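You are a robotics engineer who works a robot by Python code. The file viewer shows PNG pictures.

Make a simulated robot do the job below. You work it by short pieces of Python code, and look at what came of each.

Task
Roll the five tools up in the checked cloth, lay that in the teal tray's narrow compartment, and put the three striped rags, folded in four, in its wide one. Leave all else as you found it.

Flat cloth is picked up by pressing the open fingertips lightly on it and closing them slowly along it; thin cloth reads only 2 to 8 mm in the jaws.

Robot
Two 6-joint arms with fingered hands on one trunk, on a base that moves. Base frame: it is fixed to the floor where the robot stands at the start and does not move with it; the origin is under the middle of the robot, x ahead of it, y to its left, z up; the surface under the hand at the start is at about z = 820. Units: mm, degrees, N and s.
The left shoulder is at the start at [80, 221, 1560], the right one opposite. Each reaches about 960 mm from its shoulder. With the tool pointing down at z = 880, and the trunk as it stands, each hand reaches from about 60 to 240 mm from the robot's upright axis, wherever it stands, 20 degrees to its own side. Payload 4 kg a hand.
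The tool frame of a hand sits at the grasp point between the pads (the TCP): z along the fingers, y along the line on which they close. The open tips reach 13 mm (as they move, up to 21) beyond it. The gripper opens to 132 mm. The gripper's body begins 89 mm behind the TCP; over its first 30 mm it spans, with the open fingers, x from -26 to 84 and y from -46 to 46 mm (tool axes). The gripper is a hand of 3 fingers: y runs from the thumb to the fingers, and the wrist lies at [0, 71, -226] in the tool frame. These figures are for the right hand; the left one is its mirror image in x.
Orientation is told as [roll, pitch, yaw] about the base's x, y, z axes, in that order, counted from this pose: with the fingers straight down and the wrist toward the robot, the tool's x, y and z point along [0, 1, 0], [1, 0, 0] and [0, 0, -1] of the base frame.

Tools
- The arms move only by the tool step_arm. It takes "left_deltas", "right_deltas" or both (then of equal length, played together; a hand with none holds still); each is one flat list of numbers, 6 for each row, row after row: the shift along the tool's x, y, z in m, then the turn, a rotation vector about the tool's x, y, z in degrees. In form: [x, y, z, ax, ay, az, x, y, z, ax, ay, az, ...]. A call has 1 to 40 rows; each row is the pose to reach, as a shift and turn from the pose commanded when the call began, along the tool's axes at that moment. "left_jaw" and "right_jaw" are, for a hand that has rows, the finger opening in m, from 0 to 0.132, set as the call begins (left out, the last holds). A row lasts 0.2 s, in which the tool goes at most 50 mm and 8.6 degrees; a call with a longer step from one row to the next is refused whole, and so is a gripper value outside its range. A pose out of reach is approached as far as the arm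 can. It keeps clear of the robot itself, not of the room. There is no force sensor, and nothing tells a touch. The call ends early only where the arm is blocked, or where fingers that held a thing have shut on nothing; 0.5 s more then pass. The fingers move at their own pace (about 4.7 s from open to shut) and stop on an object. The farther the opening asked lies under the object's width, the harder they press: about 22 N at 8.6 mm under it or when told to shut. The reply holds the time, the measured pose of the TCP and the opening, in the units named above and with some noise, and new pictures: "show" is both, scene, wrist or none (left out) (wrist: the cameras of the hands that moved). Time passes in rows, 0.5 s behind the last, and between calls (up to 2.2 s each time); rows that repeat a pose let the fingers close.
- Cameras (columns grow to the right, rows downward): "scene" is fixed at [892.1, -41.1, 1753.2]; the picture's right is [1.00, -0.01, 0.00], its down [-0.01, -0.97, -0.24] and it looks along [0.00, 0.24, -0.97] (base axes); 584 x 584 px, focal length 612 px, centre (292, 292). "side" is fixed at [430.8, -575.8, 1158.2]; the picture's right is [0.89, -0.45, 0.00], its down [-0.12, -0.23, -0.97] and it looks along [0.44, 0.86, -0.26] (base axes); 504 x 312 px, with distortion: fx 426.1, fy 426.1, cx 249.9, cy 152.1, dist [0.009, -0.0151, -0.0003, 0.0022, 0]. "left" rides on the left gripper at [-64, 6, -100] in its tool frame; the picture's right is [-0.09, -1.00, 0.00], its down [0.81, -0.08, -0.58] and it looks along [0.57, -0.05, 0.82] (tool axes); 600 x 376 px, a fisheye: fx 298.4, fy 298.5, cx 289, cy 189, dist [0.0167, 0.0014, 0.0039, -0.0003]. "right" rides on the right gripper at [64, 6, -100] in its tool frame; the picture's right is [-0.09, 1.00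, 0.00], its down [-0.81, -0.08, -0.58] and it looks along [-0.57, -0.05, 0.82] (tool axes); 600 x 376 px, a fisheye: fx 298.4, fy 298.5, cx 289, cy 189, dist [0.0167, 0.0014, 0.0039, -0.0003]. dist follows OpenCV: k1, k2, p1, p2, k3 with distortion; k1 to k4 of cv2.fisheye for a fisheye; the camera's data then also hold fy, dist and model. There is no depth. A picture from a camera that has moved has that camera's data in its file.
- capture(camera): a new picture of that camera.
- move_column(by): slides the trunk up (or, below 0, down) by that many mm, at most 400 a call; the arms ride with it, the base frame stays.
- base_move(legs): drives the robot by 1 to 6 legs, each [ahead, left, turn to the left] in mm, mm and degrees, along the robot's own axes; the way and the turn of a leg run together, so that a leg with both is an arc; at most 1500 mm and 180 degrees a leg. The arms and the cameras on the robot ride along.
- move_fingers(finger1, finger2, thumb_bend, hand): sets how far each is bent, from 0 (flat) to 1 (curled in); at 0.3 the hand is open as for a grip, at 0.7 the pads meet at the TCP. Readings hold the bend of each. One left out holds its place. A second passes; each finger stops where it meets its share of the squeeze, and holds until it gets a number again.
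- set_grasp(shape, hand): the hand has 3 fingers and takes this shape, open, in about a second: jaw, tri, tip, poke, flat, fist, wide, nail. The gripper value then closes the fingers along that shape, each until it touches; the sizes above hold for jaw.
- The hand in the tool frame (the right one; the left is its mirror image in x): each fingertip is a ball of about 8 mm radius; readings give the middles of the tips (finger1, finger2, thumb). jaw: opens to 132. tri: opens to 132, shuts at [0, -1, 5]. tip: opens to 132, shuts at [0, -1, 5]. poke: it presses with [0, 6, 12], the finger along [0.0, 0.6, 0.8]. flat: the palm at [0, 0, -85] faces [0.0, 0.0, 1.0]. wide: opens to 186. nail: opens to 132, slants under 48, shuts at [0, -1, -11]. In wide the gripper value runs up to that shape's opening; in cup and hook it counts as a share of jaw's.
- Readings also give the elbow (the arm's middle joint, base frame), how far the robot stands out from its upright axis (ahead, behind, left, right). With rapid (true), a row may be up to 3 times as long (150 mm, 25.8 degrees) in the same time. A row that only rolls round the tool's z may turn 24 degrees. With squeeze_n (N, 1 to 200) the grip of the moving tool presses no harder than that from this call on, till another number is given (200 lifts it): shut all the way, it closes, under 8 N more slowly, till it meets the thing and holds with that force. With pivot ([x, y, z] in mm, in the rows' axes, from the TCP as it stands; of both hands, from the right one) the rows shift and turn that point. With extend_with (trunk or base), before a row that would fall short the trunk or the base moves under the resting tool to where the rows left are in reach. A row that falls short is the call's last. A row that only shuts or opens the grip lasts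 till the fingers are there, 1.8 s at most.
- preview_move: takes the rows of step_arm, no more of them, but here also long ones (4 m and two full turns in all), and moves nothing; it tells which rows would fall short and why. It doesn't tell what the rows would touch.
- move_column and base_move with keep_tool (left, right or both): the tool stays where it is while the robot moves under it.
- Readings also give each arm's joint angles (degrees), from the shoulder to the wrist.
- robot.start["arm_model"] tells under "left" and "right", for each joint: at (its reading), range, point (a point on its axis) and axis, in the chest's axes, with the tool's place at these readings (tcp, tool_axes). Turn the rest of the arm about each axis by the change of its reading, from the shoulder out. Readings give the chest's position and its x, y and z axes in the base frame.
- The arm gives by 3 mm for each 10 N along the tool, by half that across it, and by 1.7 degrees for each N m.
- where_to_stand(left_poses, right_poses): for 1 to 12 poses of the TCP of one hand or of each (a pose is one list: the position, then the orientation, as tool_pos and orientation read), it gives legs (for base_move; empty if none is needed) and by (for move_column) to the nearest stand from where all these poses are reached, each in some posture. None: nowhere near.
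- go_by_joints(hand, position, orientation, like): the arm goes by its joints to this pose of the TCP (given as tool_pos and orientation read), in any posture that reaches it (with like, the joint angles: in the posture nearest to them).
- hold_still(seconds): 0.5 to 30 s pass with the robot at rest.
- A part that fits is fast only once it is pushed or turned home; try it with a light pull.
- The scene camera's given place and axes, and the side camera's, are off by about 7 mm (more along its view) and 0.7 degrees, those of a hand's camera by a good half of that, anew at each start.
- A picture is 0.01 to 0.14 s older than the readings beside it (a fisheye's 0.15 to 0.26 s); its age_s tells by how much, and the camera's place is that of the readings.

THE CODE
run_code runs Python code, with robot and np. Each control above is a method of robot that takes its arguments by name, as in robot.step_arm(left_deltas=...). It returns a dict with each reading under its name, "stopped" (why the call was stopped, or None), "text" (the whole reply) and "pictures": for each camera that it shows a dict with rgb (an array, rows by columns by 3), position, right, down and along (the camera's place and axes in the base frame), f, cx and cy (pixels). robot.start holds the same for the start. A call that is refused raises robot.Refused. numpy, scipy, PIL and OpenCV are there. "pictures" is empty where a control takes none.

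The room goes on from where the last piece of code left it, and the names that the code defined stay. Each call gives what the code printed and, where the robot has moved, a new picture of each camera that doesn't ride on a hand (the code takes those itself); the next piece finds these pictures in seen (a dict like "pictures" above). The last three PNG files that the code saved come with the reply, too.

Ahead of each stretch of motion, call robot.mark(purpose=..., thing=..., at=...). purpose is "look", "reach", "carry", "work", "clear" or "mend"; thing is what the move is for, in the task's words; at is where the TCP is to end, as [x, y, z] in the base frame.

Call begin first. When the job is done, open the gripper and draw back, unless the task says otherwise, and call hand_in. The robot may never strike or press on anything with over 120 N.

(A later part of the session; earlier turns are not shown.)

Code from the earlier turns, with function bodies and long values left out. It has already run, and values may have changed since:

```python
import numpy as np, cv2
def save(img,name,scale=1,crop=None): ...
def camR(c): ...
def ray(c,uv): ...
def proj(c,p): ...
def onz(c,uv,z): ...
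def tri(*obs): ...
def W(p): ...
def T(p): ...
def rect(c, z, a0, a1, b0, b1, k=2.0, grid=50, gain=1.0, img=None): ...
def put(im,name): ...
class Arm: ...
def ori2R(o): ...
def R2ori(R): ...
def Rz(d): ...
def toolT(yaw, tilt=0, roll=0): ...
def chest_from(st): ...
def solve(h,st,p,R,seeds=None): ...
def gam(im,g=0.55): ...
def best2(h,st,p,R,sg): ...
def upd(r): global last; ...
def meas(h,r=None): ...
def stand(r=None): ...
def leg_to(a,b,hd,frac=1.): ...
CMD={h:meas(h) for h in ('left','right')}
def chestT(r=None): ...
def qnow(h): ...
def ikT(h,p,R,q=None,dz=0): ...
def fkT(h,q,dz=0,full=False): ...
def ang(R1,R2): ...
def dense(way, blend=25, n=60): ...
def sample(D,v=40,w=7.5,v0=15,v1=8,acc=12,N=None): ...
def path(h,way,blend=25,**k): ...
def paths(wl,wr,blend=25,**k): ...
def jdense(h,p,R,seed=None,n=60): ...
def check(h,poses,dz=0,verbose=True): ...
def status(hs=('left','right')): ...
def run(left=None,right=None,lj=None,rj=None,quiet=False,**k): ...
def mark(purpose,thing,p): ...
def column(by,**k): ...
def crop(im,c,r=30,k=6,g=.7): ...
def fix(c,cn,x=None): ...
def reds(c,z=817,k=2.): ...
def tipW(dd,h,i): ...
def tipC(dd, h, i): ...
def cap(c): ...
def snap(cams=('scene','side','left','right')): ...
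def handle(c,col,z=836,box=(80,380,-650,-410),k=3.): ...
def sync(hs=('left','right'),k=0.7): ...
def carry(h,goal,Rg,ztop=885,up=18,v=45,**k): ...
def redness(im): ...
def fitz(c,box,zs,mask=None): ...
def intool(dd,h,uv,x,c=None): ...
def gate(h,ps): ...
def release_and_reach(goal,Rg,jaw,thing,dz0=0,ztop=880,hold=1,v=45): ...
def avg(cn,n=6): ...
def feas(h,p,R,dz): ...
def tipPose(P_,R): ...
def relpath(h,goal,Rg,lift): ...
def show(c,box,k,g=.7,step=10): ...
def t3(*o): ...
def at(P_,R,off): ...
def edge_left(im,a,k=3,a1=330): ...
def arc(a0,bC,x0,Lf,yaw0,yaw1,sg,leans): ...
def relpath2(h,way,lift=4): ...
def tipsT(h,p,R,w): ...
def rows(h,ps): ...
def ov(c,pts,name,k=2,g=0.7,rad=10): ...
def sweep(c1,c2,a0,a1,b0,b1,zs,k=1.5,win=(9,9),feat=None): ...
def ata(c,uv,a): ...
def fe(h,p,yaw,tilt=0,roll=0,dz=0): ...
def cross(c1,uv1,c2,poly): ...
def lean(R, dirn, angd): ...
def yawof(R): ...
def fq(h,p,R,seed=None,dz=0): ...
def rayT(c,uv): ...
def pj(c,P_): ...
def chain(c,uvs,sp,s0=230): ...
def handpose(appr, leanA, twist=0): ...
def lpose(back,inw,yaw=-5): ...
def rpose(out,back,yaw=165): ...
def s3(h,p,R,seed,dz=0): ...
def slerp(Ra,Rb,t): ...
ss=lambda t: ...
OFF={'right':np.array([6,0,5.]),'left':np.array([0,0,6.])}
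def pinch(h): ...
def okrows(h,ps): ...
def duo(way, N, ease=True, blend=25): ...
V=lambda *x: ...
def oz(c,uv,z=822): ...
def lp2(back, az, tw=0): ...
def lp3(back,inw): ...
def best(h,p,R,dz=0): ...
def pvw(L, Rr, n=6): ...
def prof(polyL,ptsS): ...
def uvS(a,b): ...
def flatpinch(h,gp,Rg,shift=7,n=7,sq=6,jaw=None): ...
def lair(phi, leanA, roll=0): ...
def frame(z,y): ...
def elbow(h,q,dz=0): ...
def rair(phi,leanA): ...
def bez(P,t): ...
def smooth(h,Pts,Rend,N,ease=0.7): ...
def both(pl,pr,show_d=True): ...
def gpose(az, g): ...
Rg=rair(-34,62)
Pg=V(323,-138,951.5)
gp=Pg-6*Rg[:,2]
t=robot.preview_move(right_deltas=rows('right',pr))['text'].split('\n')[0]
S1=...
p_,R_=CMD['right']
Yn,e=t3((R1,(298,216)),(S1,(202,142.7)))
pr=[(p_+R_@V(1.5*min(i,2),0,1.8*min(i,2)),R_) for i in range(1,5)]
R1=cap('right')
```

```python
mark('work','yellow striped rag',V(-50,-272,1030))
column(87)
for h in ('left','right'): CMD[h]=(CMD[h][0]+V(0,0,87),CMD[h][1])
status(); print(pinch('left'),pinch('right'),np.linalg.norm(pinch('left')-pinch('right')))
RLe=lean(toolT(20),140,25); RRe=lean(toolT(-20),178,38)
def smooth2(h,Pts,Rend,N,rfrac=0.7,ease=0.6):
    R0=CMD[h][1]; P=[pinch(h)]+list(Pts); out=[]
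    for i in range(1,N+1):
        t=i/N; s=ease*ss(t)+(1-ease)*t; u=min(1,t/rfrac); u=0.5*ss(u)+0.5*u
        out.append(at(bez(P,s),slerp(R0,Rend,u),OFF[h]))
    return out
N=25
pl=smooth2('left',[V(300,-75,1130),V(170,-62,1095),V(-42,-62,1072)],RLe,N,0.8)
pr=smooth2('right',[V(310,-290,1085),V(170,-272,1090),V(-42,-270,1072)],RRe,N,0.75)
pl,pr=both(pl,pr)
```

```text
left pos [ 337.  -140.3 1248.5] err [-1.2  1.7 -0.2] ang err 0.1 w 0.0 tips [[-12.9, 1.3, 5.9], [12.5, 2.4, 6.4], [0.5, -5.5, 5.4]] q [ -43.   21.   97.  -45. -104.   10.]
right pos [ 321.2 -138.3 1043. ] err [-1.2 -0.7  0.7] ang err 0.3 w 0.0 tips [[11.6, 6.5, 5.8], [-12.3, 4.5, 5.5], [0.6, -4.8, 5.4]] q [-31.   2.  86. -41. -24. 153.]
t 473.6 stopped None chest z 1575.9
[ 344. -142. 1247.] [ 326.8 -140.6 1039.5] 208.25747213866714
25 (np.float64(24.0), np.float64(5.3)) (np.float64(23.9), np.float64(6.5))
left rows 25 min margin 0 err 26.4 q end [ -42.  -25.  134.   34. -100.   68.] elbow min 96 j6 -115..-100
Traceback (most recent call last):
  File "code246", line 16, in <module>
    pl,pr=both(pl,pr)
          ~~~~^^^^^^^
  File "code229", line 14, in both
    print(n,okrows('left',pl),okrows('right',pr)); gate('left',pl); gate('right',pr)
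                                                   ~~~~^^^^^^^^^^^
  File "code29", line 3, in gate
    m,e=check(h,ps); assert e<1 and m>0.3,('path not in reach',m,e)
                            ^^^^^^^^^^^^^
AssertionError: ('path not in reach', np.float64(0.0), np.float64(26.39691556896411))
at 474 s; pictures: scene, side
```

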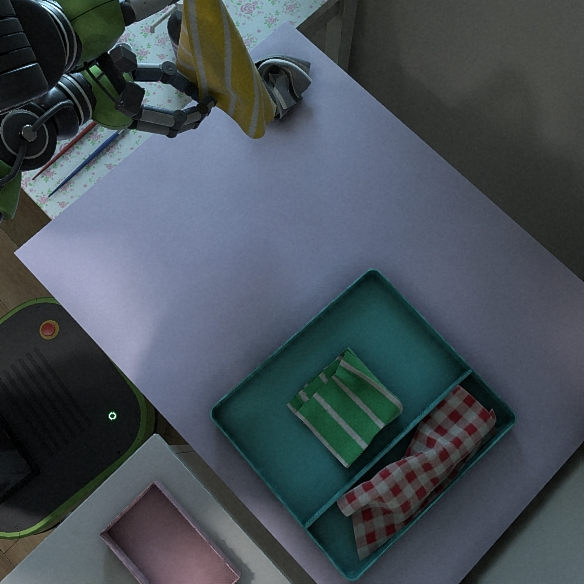

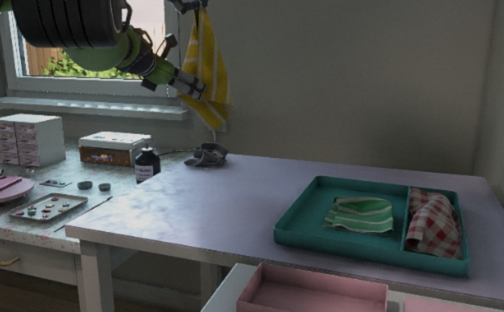

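```python
def rbez(Rs,t):
    Rs=list(Rs)
    while len(Rs)>1: Rs=[slerp(a,b,t) for a,b in zip(Rs[:-1],Rs[1:])]
    return Rs[0]
def smooth3(h,Pts,Rs,N,rfrac=1.0,ease=0.6):
    P=[pinch(h)]+list(Pts); Rs=[CMD[h][1]]+list(Rs); out=[]
    for i in range(1,N+1):
        t=i/N; s=ease*ss(t)+(1-ease)*t; u=min(1,t/rfrac); u=0.4*ss(u)+0.6*u
        out.append(at(bez(P,s),rbez(Rs,u),OFF[h]))
    return out
N=25
pl=smooth3('left',[V(300,-75,1130),V(170,-64,1095),V(-42,-64,1072)],[lean(toolT(12),145,66),RLe],N,0.95)
pr=smooth3('right',[V(310,-285,1085),V(170,-268,1090),V(-42,-268,1072)],[lean(toolT(-60),175,60),RRe],N,0.85)
pl,pr=both(pl,pr)
```

```text
25 (np.float64(24.0), np.float64(5.3)) (np.float64(23.8), np.float64(5.6))
left rows 25 min margin 12 err 0.0 q end [ -42.  -25.  134.   34. -100.   68.] elbow min 98 j6 -103..-98
right rows 25 min margin 4 err 0.0 q end [  10.  -45.  143.   11. -101.    3.] elbow min 87 j6 -108..-24
[199, 189, 179, 171, 164, 161, 160, 162, 166, 172, 178, 183, 189, 193, 197, 199, 201, 203, 203, 204, 204, 204, 204, 204, 204]
every row is in reach
at 475 s; pictures: scene, side
```

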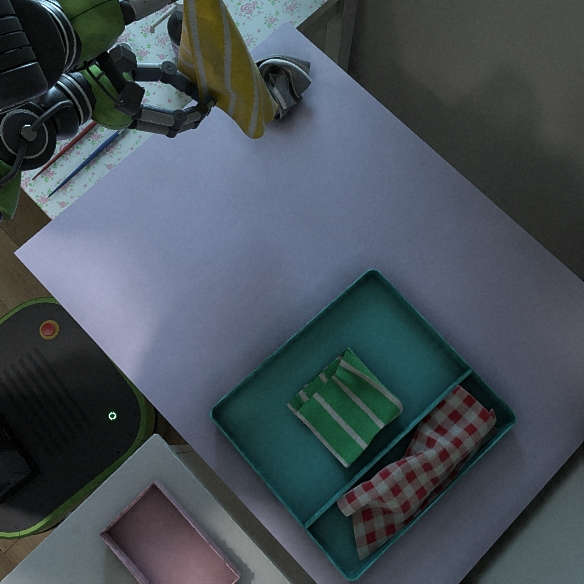

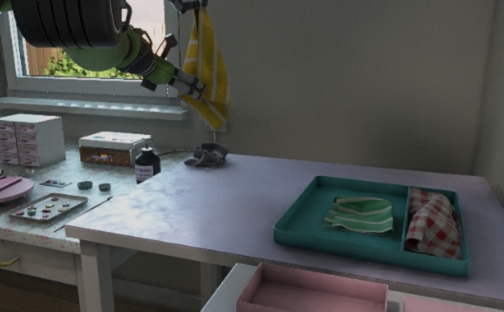

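```python
r=run(left=pl,right=pr)
L1=cap('left'); R1=cap('right'); S1=avg('scene',3); S2=avg('side',4)
put(show(S1,(0,250,150,420),6,0.8,10),'a.png'); ov(R1,[],'b.png'); put(show(S2,(0,40,260,312),3.5,0.6,20),'c.png')
```

```text
left pos [ -43.7  -61.8 1077.8] err [0.2 0.6 0.4] ang err 0.2 w 0.0 tips [[-11.9, 3.0, 5.8], [12.5, 2.4, 6.4], [0.5, -5.5, 5.4]] q [ -43.  -25.  134.   34. -100.   69.]
right pos [ -45.9 -268.7 1077.3] err [-0.2 -0.8  0.6] ang err 0.2 w 0.0 tips [[12.2, 4.6, 6.4], [-12.3, 4.5, 5.5], [-0.7, -3.8, 5.9]] q [  12.  -45.  144.   11. -102.    2.]
t 480.8 stopped None chest z 1575.6
wall 21
at 482 s; pictures: scene, side, a.png, b.png, c.png
```

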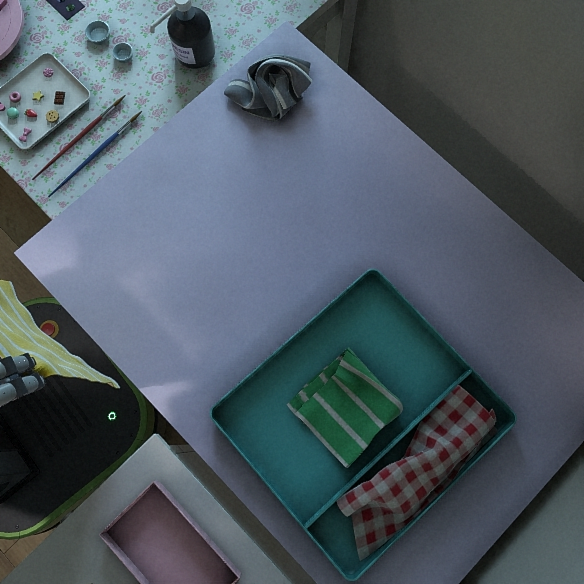

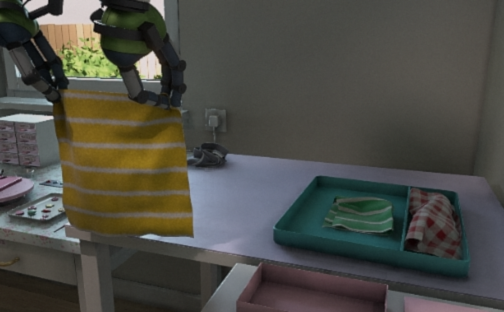

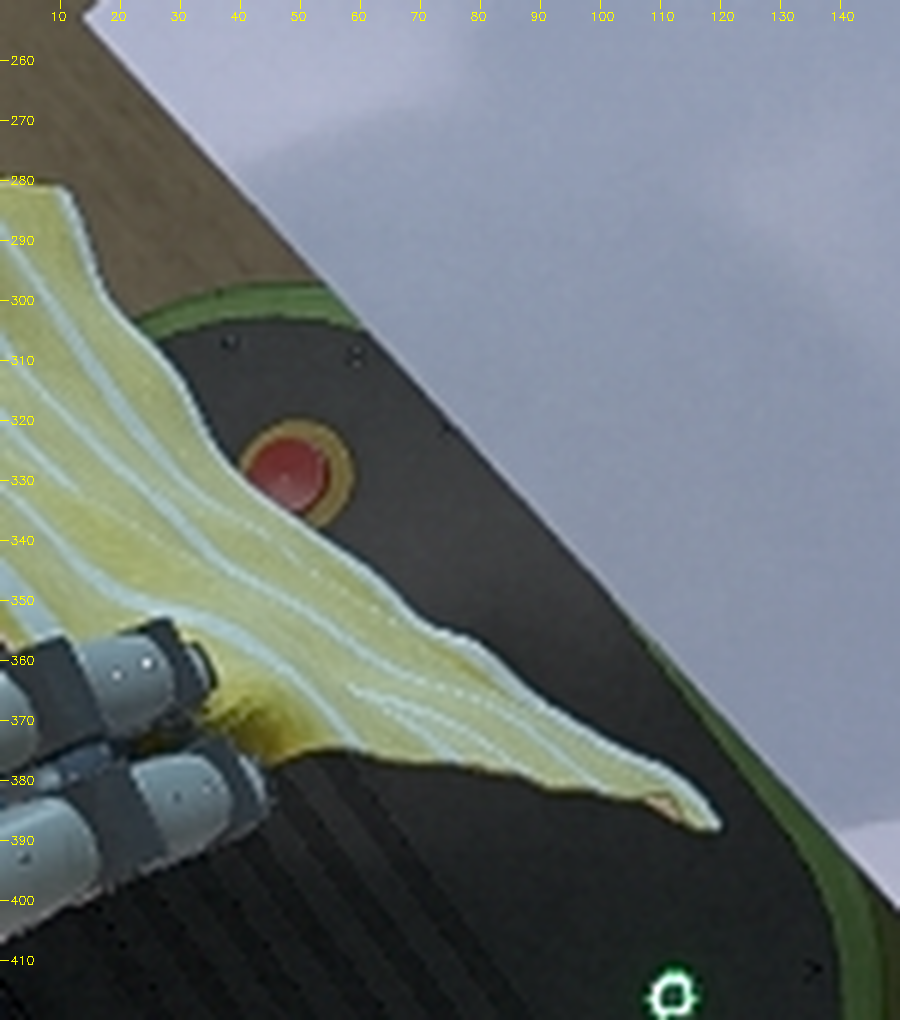

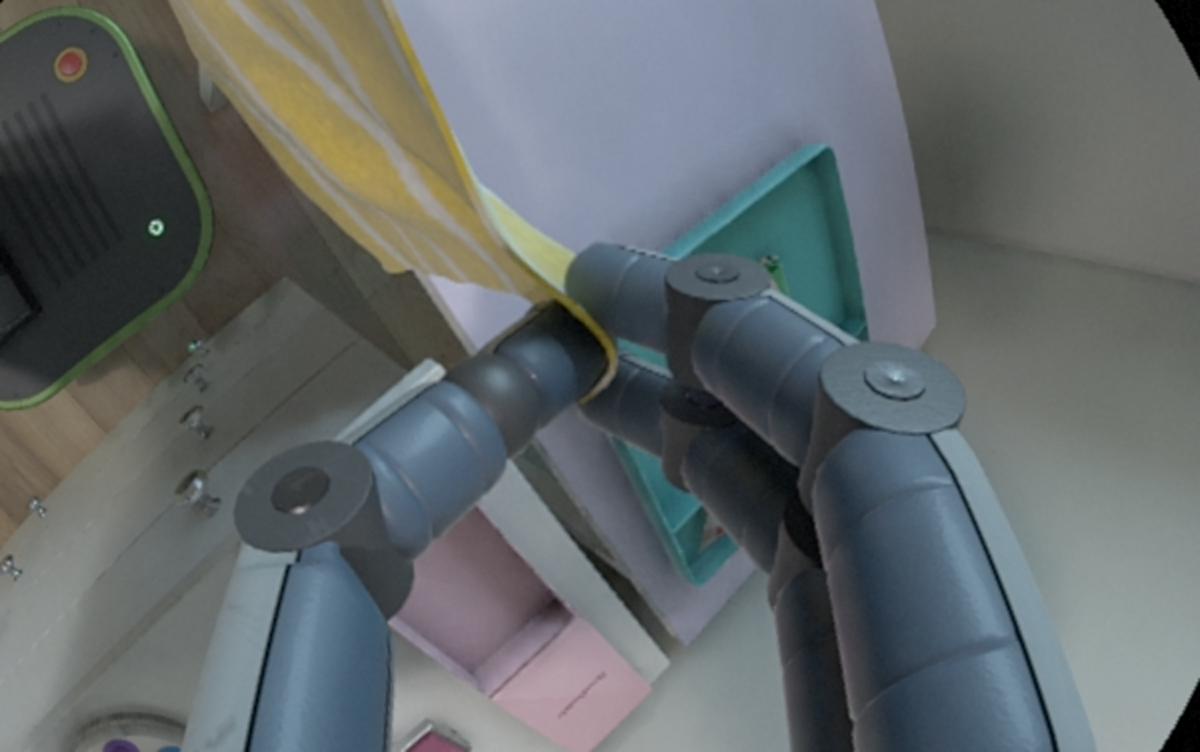

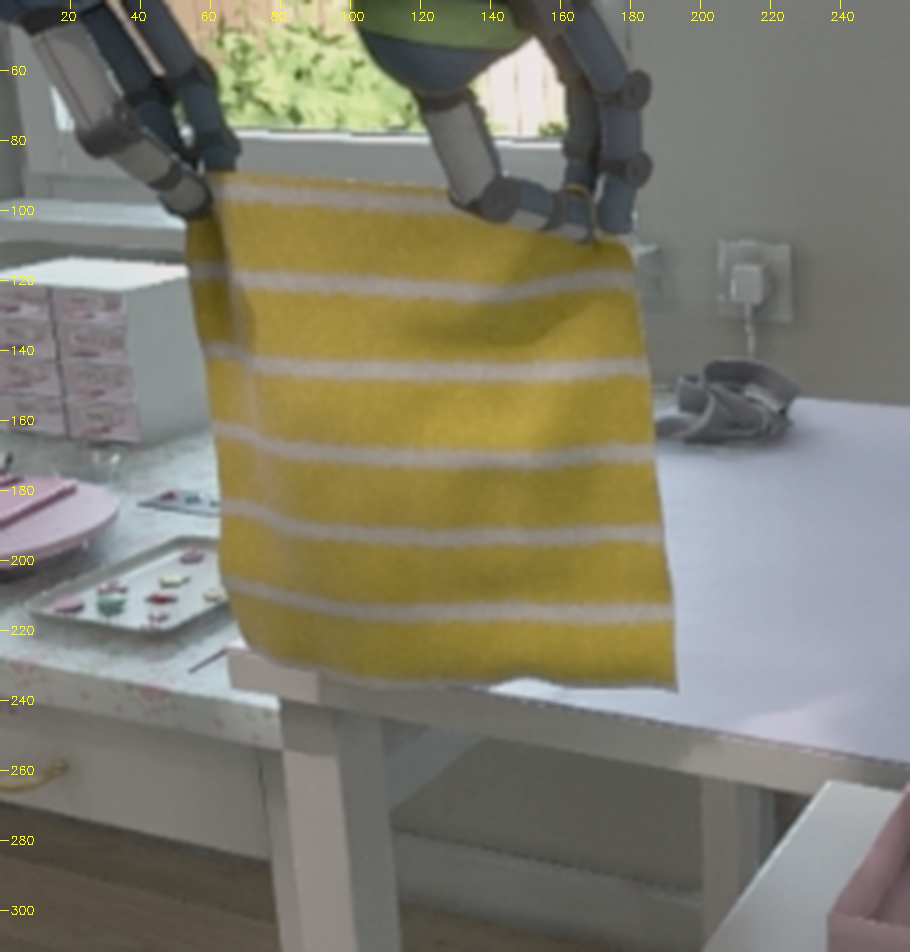

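```python
RLf=lean(toolT(6),165,40); RRf=lean(toolT(-8),185,40)
way=[(V(-54,-268,1050),RRe,V(-54,-64,1050),RLe),(V(-54,-268,1018),RRe,V(-54,-64,1018),RLe),(V(60,-268,1015),slerp(RRe,RRf,0.3),V(60,-64,1015),slerp(RLe,RLf,0.3)),(V(200,-268,972),slerp(RRe,RRf,0.7),V(200,-64,972),slerp(RLe,RLf,0.7)),(V(330,-268,932),RRf,V(330,-64,932),RLf)]
pl,pr=duo(way,26,blend=18,ease=True)
t=robot.preview_move(left_deltas=rows('left',pl),right_deltas=rows('right',pr))['text'].split('\n')[0]; print(t)
if t.startswith('every'):
    mark('work','yellow striped rag',V(330,-268,936))
    r=run(left=pl,right=pr)
    L1=avg('left',2); R1=avg('right',2); S2=avg('side',3); S1=avg('scene',3)
    ov(L1,[],'a.png'); ov(R1,[],'b.png'); put(show(S2,(100,90,300,240),5,0.6,20),'c.png')
```

```text
(np.float64(22.2), np.float64(1.6)) (np.float64(22.3), np.float64(0.7))
left rows 26 min margin 14 err 0.0 q end [-19.  17.  66.  13. -80.  23.] elbow min 66 j6 -100..-80
right rows 26 min margin 5 err 0.0 q end [ -1.  16.  69.   8. -85.   0.] elbow min 69 j6 -100..-85
every row is in reach
left pos [325.6 -63.1 936.5] err [-0.6 -0.1 -0.1] ang err 0.1 w 0.0 tips [[-11.7, 1.8, 5.9], [12.5, 2.4, 6.4], [0.5, -5.5, 5.4]] q [-19.  16.  68.  13. -80.  24.]
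right pos [ 325.3 -268.5  937.6] err [-0.8 -0.1  1. ] ang err 0.3 w 0.0 tips [[12.2, 4.6, 6.4], [-12.3, 4.5, 5.5], [-0.7, -3.8, 5.9]] q [ -1.  14.  71.   8. -86.   0.]
t 488.7 stopped None chest z 1575.6
wall 22
at 489 s; pictures: scene, side, a.png, b.png, c.png
```

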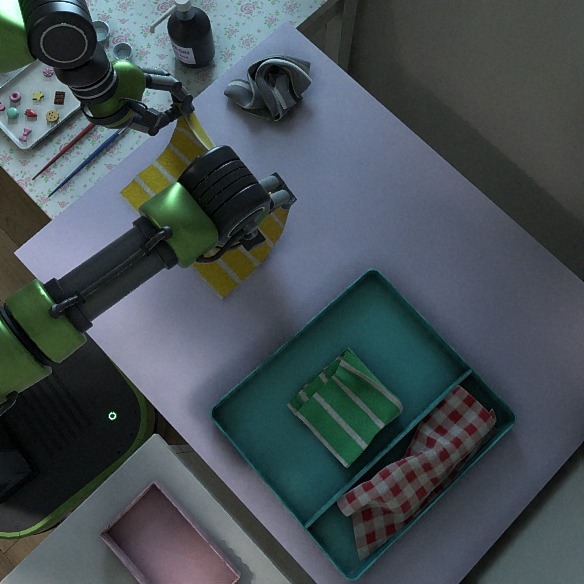

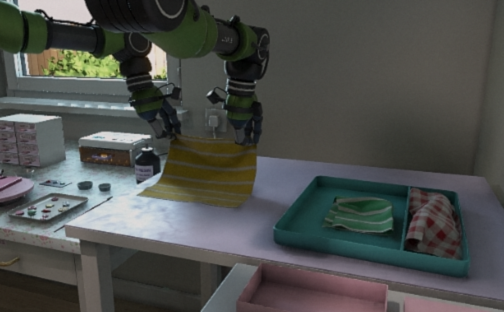

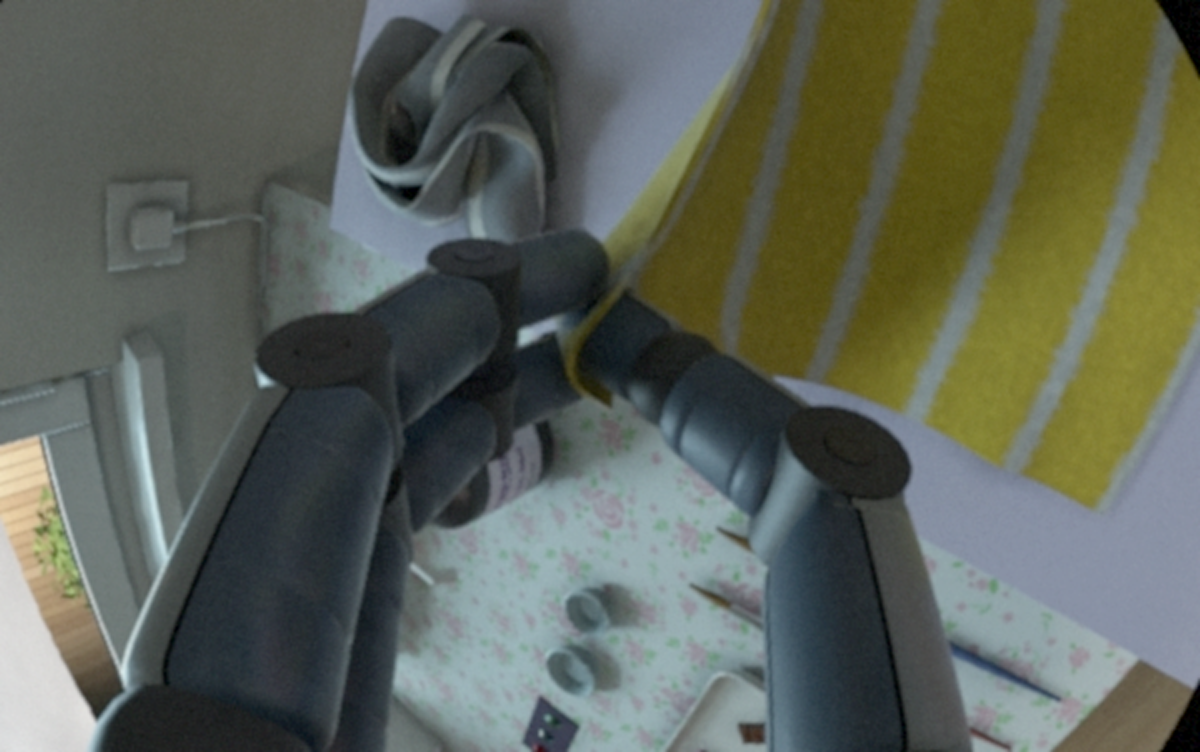

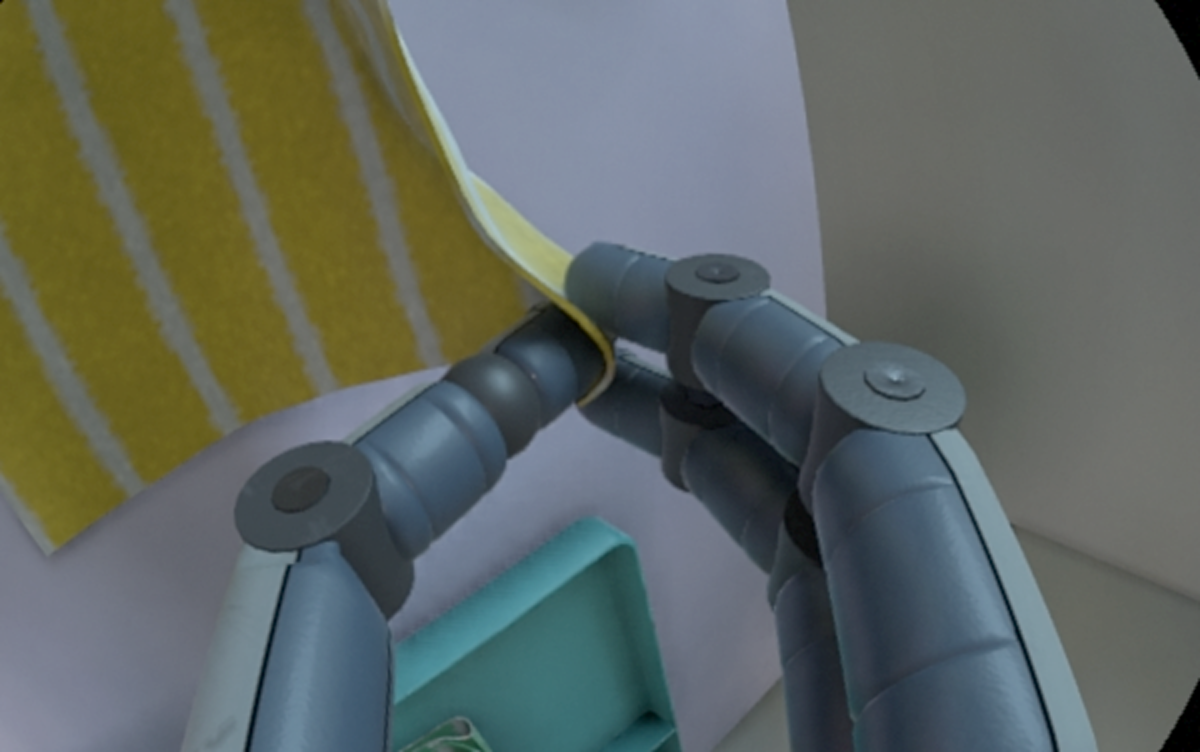

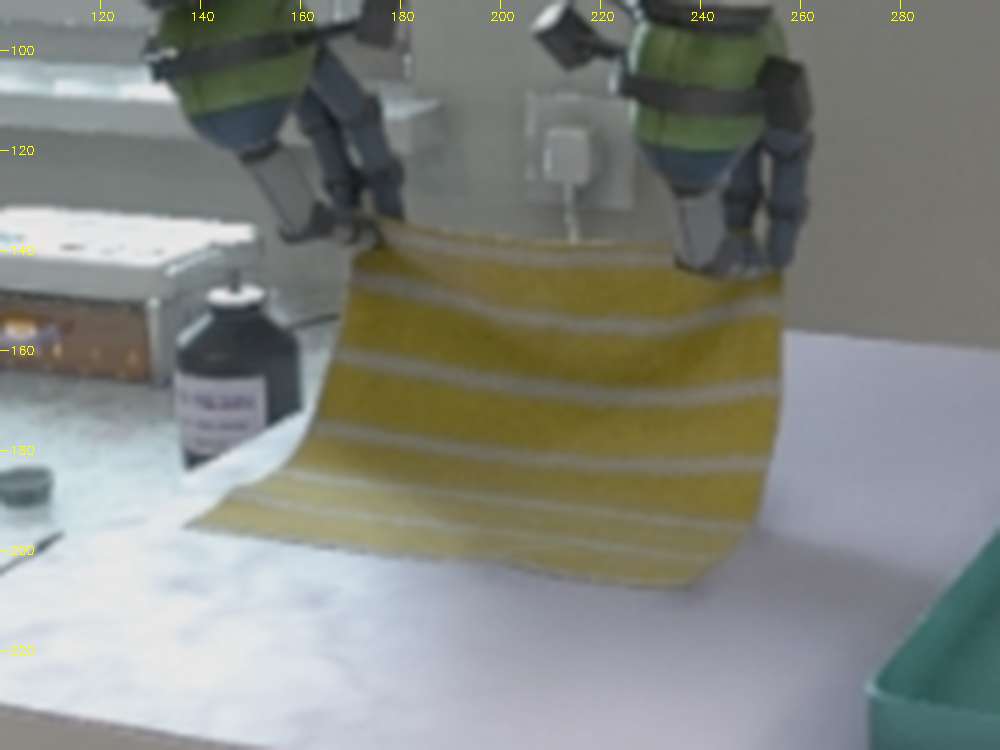

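```python
status()
print(CMD, OFF)
S1=cap('scene'); S2=cap('side'); L1=cap('left'); R1=cap('right')
import PIL.Image as I
def big(c,k=2):
    im=I.fromarray(c['rgb']); return im.resize((im.width*k,im.height*k),I.LANCZOS)
big(S1).save('a.png'); big(S2).save('b.png')
im=I.new('RGB',(1200,376)); im.paste(I.fromarray(L1['rgb']),(0,0)); im.paste(I.fromarray(R1['rgb']),(600,0)); im.save('c.png')
import linecache
ks=sorted([k for k in linecache.cache if k.startswith('code')],key=lambda s:int(s[4:]))
print(ks[-5:])
import inspect
```

```text
left pos [325.6 -63.1 936.5] err [-0.6 -0.1 -0.1] ang err 0.1 w 0.0 tips [[-11.7, 1.8, 5.9], [12.5, 2.4, 6.4], [0.5, -5.5, 5.4]] q [-19.  16.  68.  13. -80.  24.]
right pos [ 325.3 -268.5  937.6] err [-0.8 -0.1  1. ] ang err 0.3 w 0.0 tips [[12.2, 4.6, 6.4], [-12.3, 4.5, 5.5], [-0.7, -3.8, 5.9]] q [ -1.  14.  71.   8. -86.   0.]
t 488.7 stopped None chest z 1575.6
{'left': (array([326.3, -63. , 936.6]), array([[-0. ,  0.8,  0.6],
       [ 1. ,  0.2, -0.2],
       [-0.2,  0.6, -0.8]])), 'right': (array([ 326.2, -268.3,  936.6]), array([[ 0.1,  0.8,  0.6],
       [ 1. , -0.2,  0.1],
       [ 0.1,  0.6, -0.8]]))} {'right': array([0., 0., 6.]), 'left': array([0., 0., 6.])}
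['code246', 'code247', 'code248', 'code249', 'code250']
at 489 s; pictures: a.png, b.png, c.png
```

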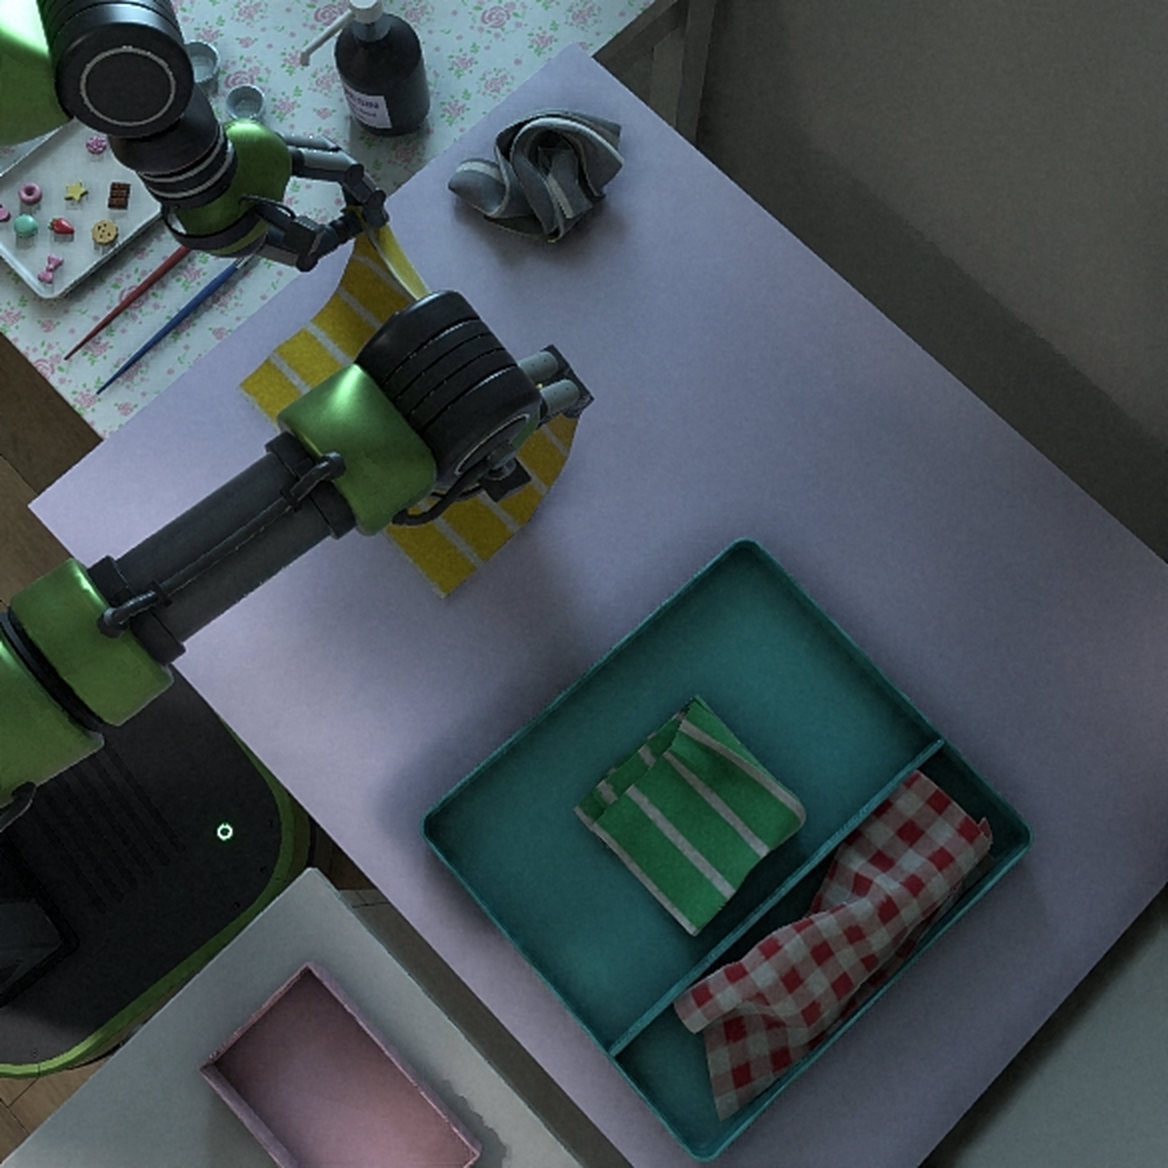

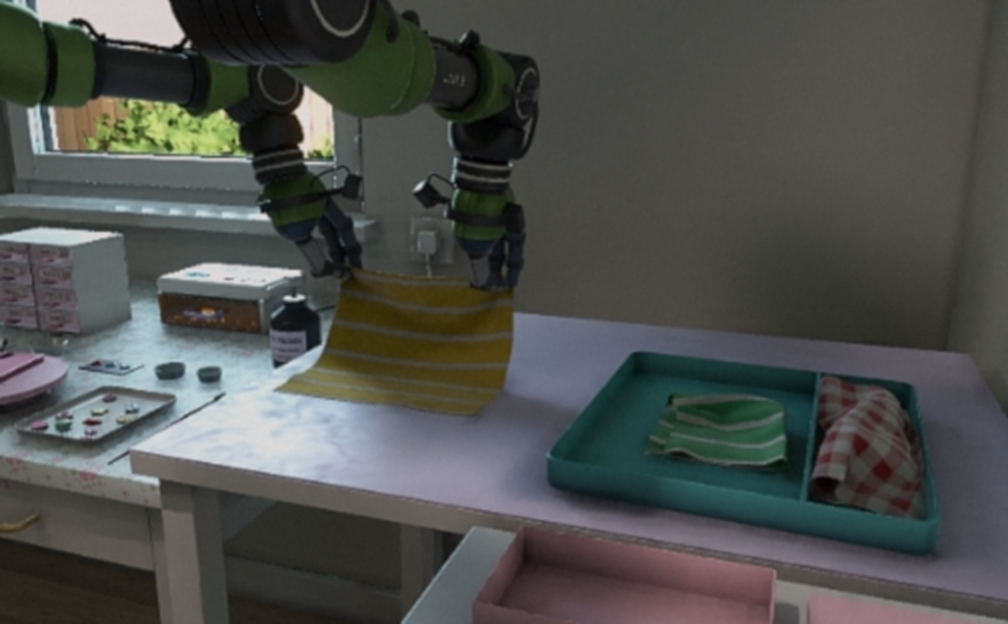

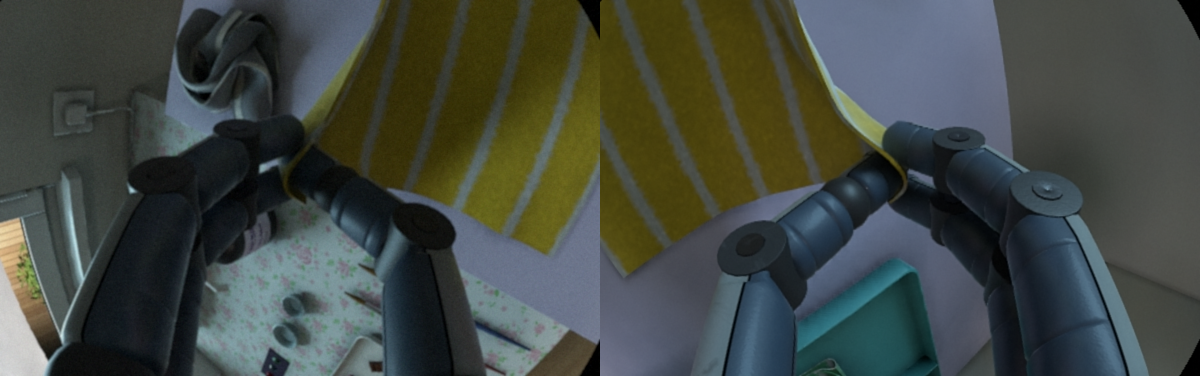

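```python
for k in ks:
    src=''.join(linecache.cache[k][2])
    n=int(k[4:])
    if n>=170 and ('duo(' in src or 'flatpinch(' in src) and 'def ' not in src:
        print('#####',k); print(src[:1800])
print(oz(L1,(552,255),821.5),oz(R1,(25,278),821.5),oz(S1,(120,193),821.5),oz(S1,(223,298),821.5))
```

```text
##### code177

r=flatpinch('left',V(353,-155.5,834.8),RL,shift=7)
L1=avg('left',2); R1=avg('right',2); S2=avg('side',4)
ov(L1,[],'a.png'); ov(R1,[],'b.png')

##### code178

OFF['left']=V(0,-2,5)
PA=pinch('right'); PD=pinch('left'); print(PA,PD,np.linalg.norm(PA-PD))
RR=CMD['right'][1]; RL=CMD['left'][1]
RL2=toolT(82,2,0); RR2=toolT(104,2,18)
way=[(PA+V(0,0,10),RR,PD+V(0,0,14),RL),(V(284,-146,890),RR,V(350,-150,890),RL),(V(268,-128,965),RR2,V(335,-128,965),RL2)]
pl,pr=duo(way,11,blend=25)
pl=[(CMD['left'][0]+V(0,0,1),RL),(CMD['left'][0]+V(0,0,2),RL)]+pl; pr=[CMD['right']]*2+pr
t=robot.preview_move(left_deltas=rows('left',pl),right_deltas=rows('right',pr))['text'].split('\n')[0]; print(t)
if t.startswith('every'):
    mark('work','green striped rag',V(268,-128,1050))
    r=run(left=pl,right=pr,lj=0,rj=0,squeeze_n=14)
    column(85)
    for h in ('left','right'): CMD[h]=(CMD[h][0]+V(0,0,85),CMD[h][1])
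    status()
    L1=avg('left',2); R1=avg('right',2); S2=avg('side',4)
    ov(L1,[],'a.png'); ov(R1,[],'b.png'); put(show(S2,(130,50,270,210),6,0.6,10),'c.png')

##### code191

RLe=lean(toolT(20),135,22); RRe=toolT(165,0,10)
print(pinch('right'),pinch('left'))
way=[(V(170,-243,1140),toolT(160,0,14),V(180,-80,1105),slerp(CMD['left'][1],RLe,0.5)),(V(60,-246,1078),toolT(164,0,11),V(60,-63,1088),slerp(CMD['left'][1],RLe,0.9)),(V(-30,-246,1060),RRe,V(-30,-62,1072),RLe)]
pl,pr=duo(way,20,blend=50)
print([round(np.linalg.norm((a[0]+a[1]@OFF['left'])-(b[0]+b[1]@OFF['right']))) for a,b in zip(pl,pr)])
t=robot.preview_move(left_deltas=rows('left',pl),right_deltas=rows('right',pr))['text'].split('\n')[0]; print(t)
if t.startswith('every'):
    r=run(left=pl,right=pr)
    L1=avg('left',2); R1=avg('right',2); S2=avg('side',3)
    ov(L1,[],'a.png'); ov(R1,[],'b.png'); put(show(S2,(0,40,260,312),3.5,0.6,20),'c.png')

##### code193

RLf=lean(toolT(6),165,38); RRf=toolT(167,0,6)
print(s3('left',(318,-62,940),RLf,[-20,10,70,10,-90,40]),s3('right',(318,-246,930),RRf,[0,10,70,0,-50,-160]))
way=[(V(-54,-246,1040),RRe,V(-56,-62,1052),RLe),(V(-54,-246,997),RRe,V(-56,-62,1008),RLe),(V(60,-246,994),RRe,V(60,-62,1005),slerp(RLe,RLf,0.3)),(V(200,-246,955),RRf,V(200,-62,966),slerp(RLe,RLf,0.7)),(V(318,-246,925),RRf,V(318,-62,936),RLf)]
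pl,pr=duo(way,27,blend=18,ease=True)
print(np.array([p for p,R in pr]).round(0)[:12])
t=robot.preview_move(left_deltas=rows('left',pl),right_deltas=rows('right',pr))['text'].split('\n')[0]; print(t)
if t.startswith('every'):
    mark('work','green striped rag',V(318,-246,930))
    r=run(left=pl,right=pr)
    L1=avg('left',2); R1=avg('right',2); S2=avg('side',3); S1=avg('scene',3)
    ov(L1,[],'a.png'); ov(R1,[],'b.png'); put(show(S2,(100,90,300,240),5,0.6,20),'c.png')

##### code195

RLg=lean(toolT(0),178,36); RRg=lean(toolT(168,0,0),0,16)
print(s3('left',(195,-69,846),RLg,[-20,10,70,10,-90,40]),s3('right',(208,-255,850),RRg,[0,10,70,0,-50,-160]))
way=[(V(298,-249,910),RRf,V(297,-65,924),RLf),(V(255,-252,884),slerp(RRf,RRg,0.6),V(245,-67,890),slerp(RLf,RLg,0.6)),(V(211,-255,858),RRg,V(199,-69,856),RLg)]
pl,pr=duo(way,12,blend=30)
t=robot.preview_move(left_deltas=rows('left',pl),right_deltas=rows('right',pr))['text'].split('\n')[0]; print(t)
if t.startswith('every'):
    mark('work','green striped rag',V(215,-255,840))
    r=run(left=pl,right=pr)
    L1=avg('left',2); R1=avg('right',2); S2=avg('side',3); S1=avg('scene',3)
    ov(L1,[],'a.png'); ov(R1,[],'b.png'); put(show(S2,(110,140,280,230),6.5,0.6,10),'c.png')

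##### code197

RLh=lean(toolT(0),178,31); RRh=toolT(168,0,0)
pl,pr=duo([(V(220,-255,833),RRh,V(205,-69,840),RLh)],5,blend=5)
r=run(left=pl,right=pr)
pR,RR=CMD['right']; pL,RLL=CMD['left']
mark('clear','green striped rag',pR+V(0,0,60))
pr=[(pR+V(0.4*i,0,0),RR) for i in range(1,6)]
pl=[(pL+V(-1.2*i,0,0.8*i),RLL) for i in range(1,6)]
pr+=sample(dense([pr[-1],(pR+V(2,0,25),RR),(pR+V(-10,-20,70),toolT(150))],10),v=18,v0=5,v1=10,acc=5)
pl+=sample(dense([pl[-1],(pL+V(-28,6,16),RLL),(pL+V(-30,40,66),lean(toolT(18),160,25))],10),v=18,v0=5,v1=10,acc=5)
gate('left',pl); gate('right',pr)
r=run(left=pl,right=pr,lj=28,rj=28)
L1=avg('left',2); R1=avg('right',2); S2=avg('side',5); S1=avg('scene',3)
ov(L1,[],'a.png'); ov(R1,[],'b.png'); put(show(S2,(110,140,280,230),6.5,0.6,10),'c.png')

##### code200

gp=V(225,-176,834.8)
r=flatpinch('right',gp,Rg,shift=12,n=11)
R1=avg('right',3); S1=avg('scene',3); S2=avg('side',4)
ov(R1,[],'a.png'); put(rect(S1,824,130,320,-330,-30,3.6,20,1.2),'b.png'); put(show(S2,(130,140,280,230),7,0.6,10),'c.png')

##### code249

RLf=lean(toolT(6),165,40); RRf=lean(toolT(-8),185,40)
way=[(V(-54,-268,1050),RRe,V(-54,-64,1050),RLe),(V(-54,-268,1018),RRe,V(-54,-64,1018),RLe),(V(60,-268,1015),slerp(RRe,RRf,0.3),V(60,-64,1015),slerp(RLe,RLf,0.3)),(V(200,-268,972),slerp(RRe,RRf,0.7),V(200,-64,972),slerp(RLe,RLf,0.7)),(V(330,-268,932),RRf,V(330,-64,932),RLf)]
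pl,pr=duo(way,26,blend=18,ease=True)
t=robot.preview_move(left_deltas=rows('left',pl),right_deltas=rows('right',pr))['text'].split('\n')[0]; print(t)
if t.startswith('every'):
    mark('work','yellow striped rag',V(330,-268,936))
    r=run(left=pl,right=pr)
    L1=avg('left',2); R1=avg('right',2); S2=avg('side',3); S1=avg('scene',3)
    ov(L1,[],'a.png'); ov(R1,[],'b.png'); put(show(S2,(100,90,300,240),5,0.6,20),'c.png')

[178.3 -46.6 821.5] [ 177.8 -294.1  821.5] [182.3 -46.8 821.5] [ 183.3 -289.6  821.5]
at 489 s; pictures: none, as the robot has not moved
```

```python
RLg=lean(toolT(0),178,36); RRg=lean(toolT(0),182,36)
print(s3('left',(215,-67,850),RLg,[-20,10,70,10,-90,40]),s3('right',(215,-271,850),RRg,[0,10,70,0,-90,0]))
way=[(V(302,-269,922),RRf,V(302,-65,922),RLf),(V(257,-270,884),slerp(RRf,RRg,0.6),V(257,-66,884),slerp(RLf,RLg,0.6)),(V(215,-271,851),RRg,V(215,-67,851),RLg)]
pl,pr=duo(way,12,blend=30)
t=robot.preview_move(left_deltas=rows('left',pl),right_deltas=rows('right',pr))['text'].split('\n')[0]; print(t)
if t.startswith('every'):
    mark('work','yellow striped rag',V(212,-271,843))
    r=run(left=pl,right=pr)
    L1=avg('left',2); R1=avg('right',2); S2=avg('side',3); S1=avg('scene',3)
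    ov(L1,[],'a.png'); ov(R1,[],'b.png'); put(show(S2,(110,140,280,230),6.5,0.6,10),'c.png')
```

```text
63/3/-75/34 72/1/-78/-3
(np.float64(15.2), np.float64(1.9)) (np.float64(15.2), np.float64(1.5))
left rows 12 min margin 35 err 0.0 q end [-31.   8.  65.   3. -77.  35.] elbow min 65 j6 -80..-77
right rows 12 min margin 30 err 0.0 q end [ -2.   2.  74.   1. -80.  -3.] elbow min 71 j6 -85..-80
every row is in reach
left pos [211.2 -67.4 856.5] err [-0.2 -0.6  0.6] ang err 0.1 w 0.0 tips [[-11.7, 1.8, 5.9], [12.5, 2.4, 6.4], [0.5, -5.5, 5.4]] q [-32.   8.  66.   4. -77.  35.]
right pos [ 211.2 -271.2  856.4] err [-0.3 -0.1  0.5] ang err 0.4 w 0.0 tips [[12.2, 4.6, 6.4], [-12.3, 4.5, 5.5], [-0.7, -3.8, 5.9]] q [ -2.   1.  75.   1. -80.  -4.]
t 491.6 stopped None chest z 1575.6
wall 11
at 492 s; pictures: scene, side, a.png, b.png, c.png
```

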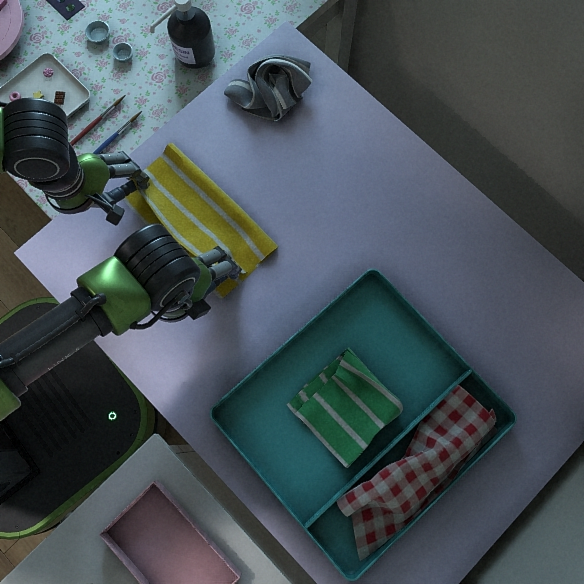

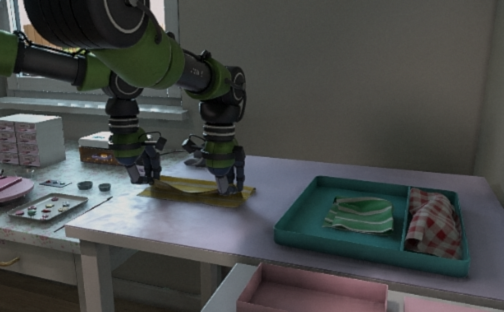

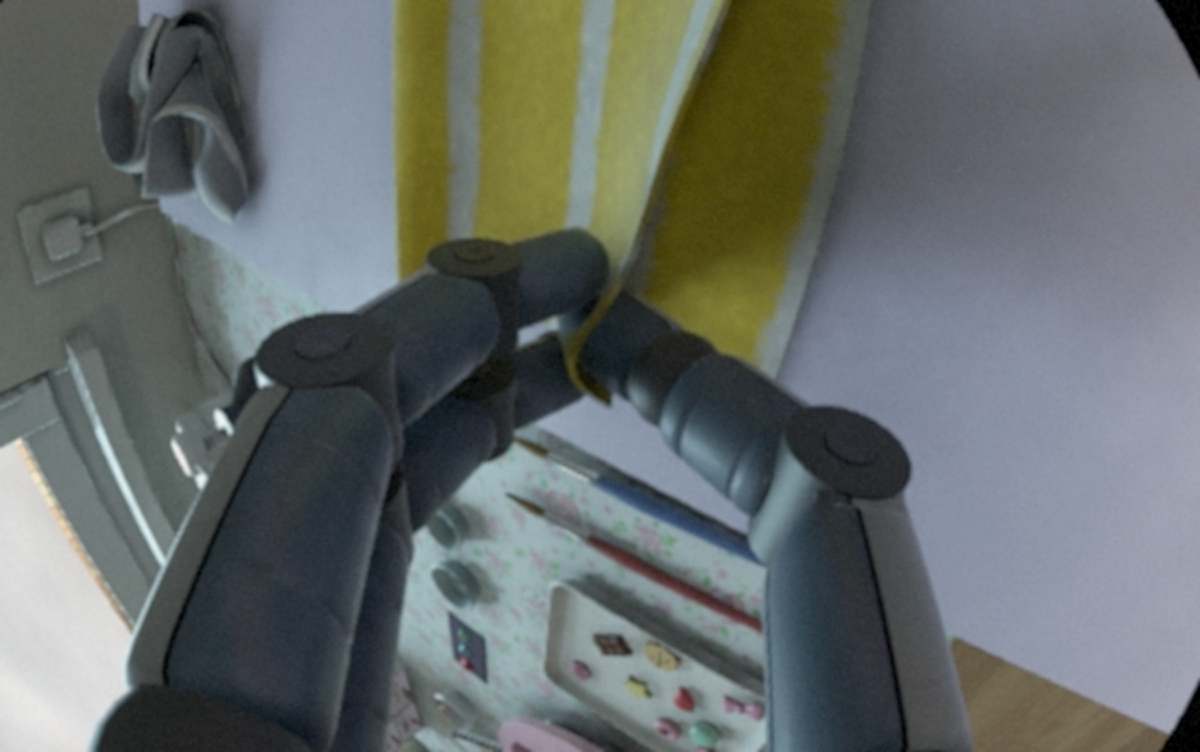

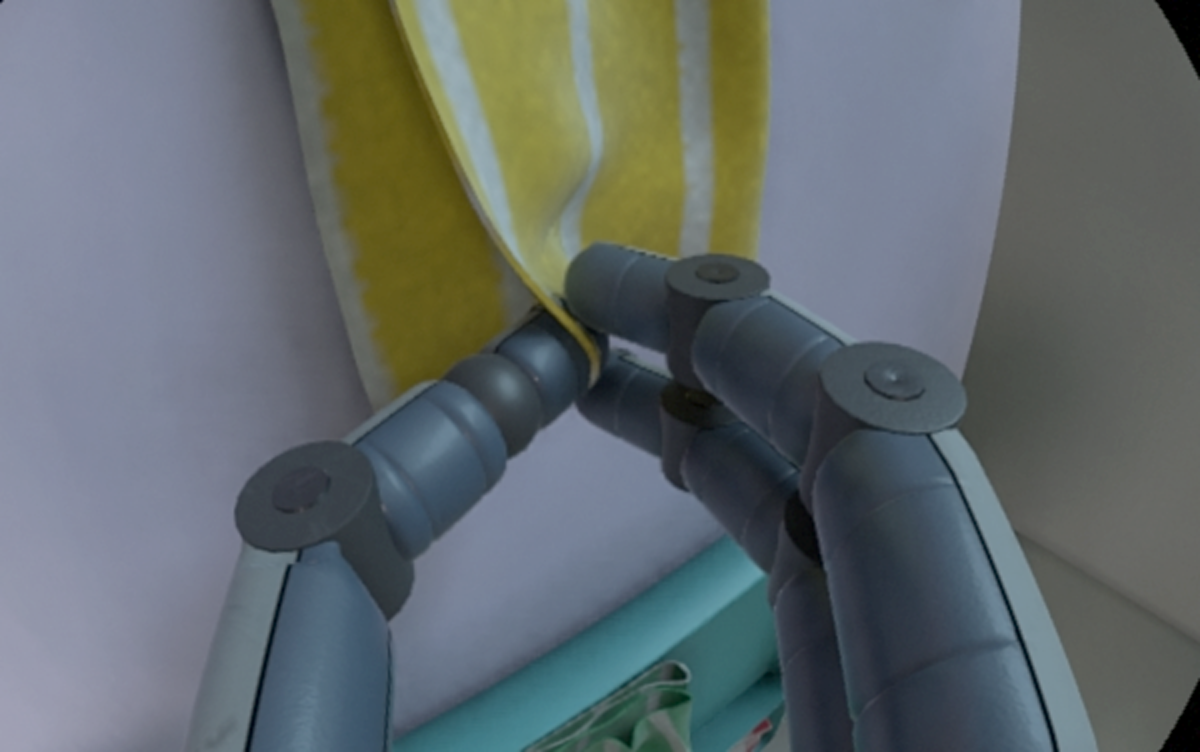

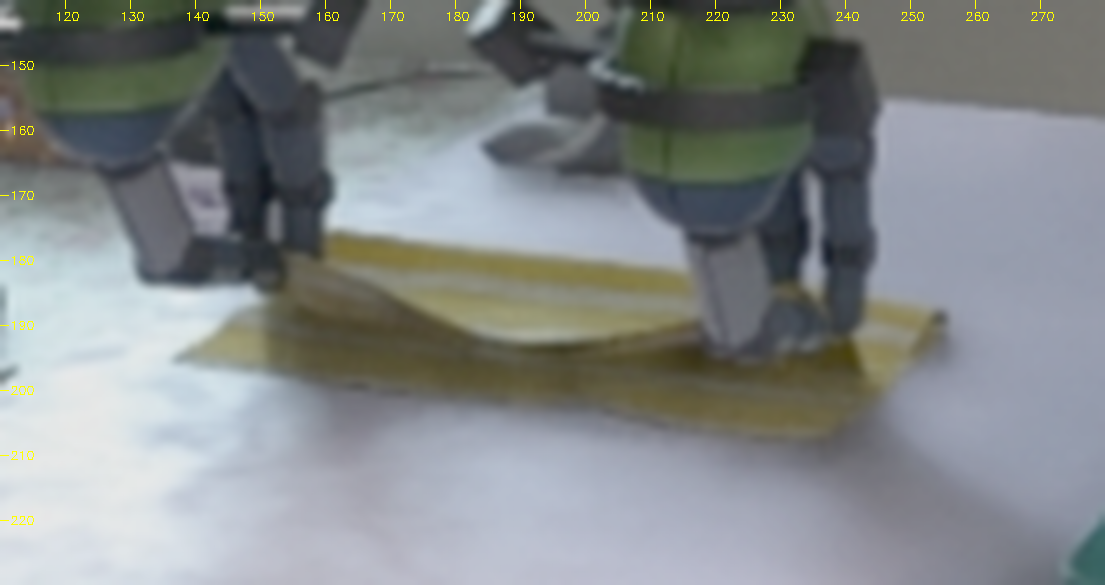

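```python
for uv in [(198,10),(198,70),(199,130)]: print('L apex',oz(L1,uv,826))
for uv in [(385,10),(384,70),(379,120)]: print('R apex',oz(R1,uv,826))
for uv in [(434,5),(415,100),(391,180)]: print('L low',oz(L1,uv,821.5))
for uv in [(137,3),(160,100),(186,200)]: print('R low',oz(R1,uv,821.5))
print('top edge mid',oz(L1,(365,2),835),oz(R1,(195,2),835))
put(rect(S1,824,140,340,-330,-20,3.6,20,1.2),'a.png')
put(rect(L1,824,140,340,-330,-20,3.6,20,1.2),'b.png')
put(rect(R1,824,140,340,-330,-20,3.6,20,1.2),'c.png')
```

```text
L apex [ 302.8 -124.1  826. ]
L apex [302.5 -87.4 826. ]
L apex [303.4 -46.8 826. ]
R apex [ 304.6 -216.4  826. ]
R apex [ 302.9 -251.4  826. ]
R apex [ 299.  -281.9  826. ]
L low [ 177.7 -136.9  821.5]
L low [177.2 -98.7 821.5]
L low [177.8 -60.8 821.5]
R low [ 180.3 -202.2  821.5]
R low [ 180.7 -238.8  821.5]
R low [ 178.8 -283.3  821.5]
top edge mid [ 199.6 -132.2  835. ] [ 196.5 -207.2  835. ]
at 492 s; pictures: a.png, b.png, c.png
```

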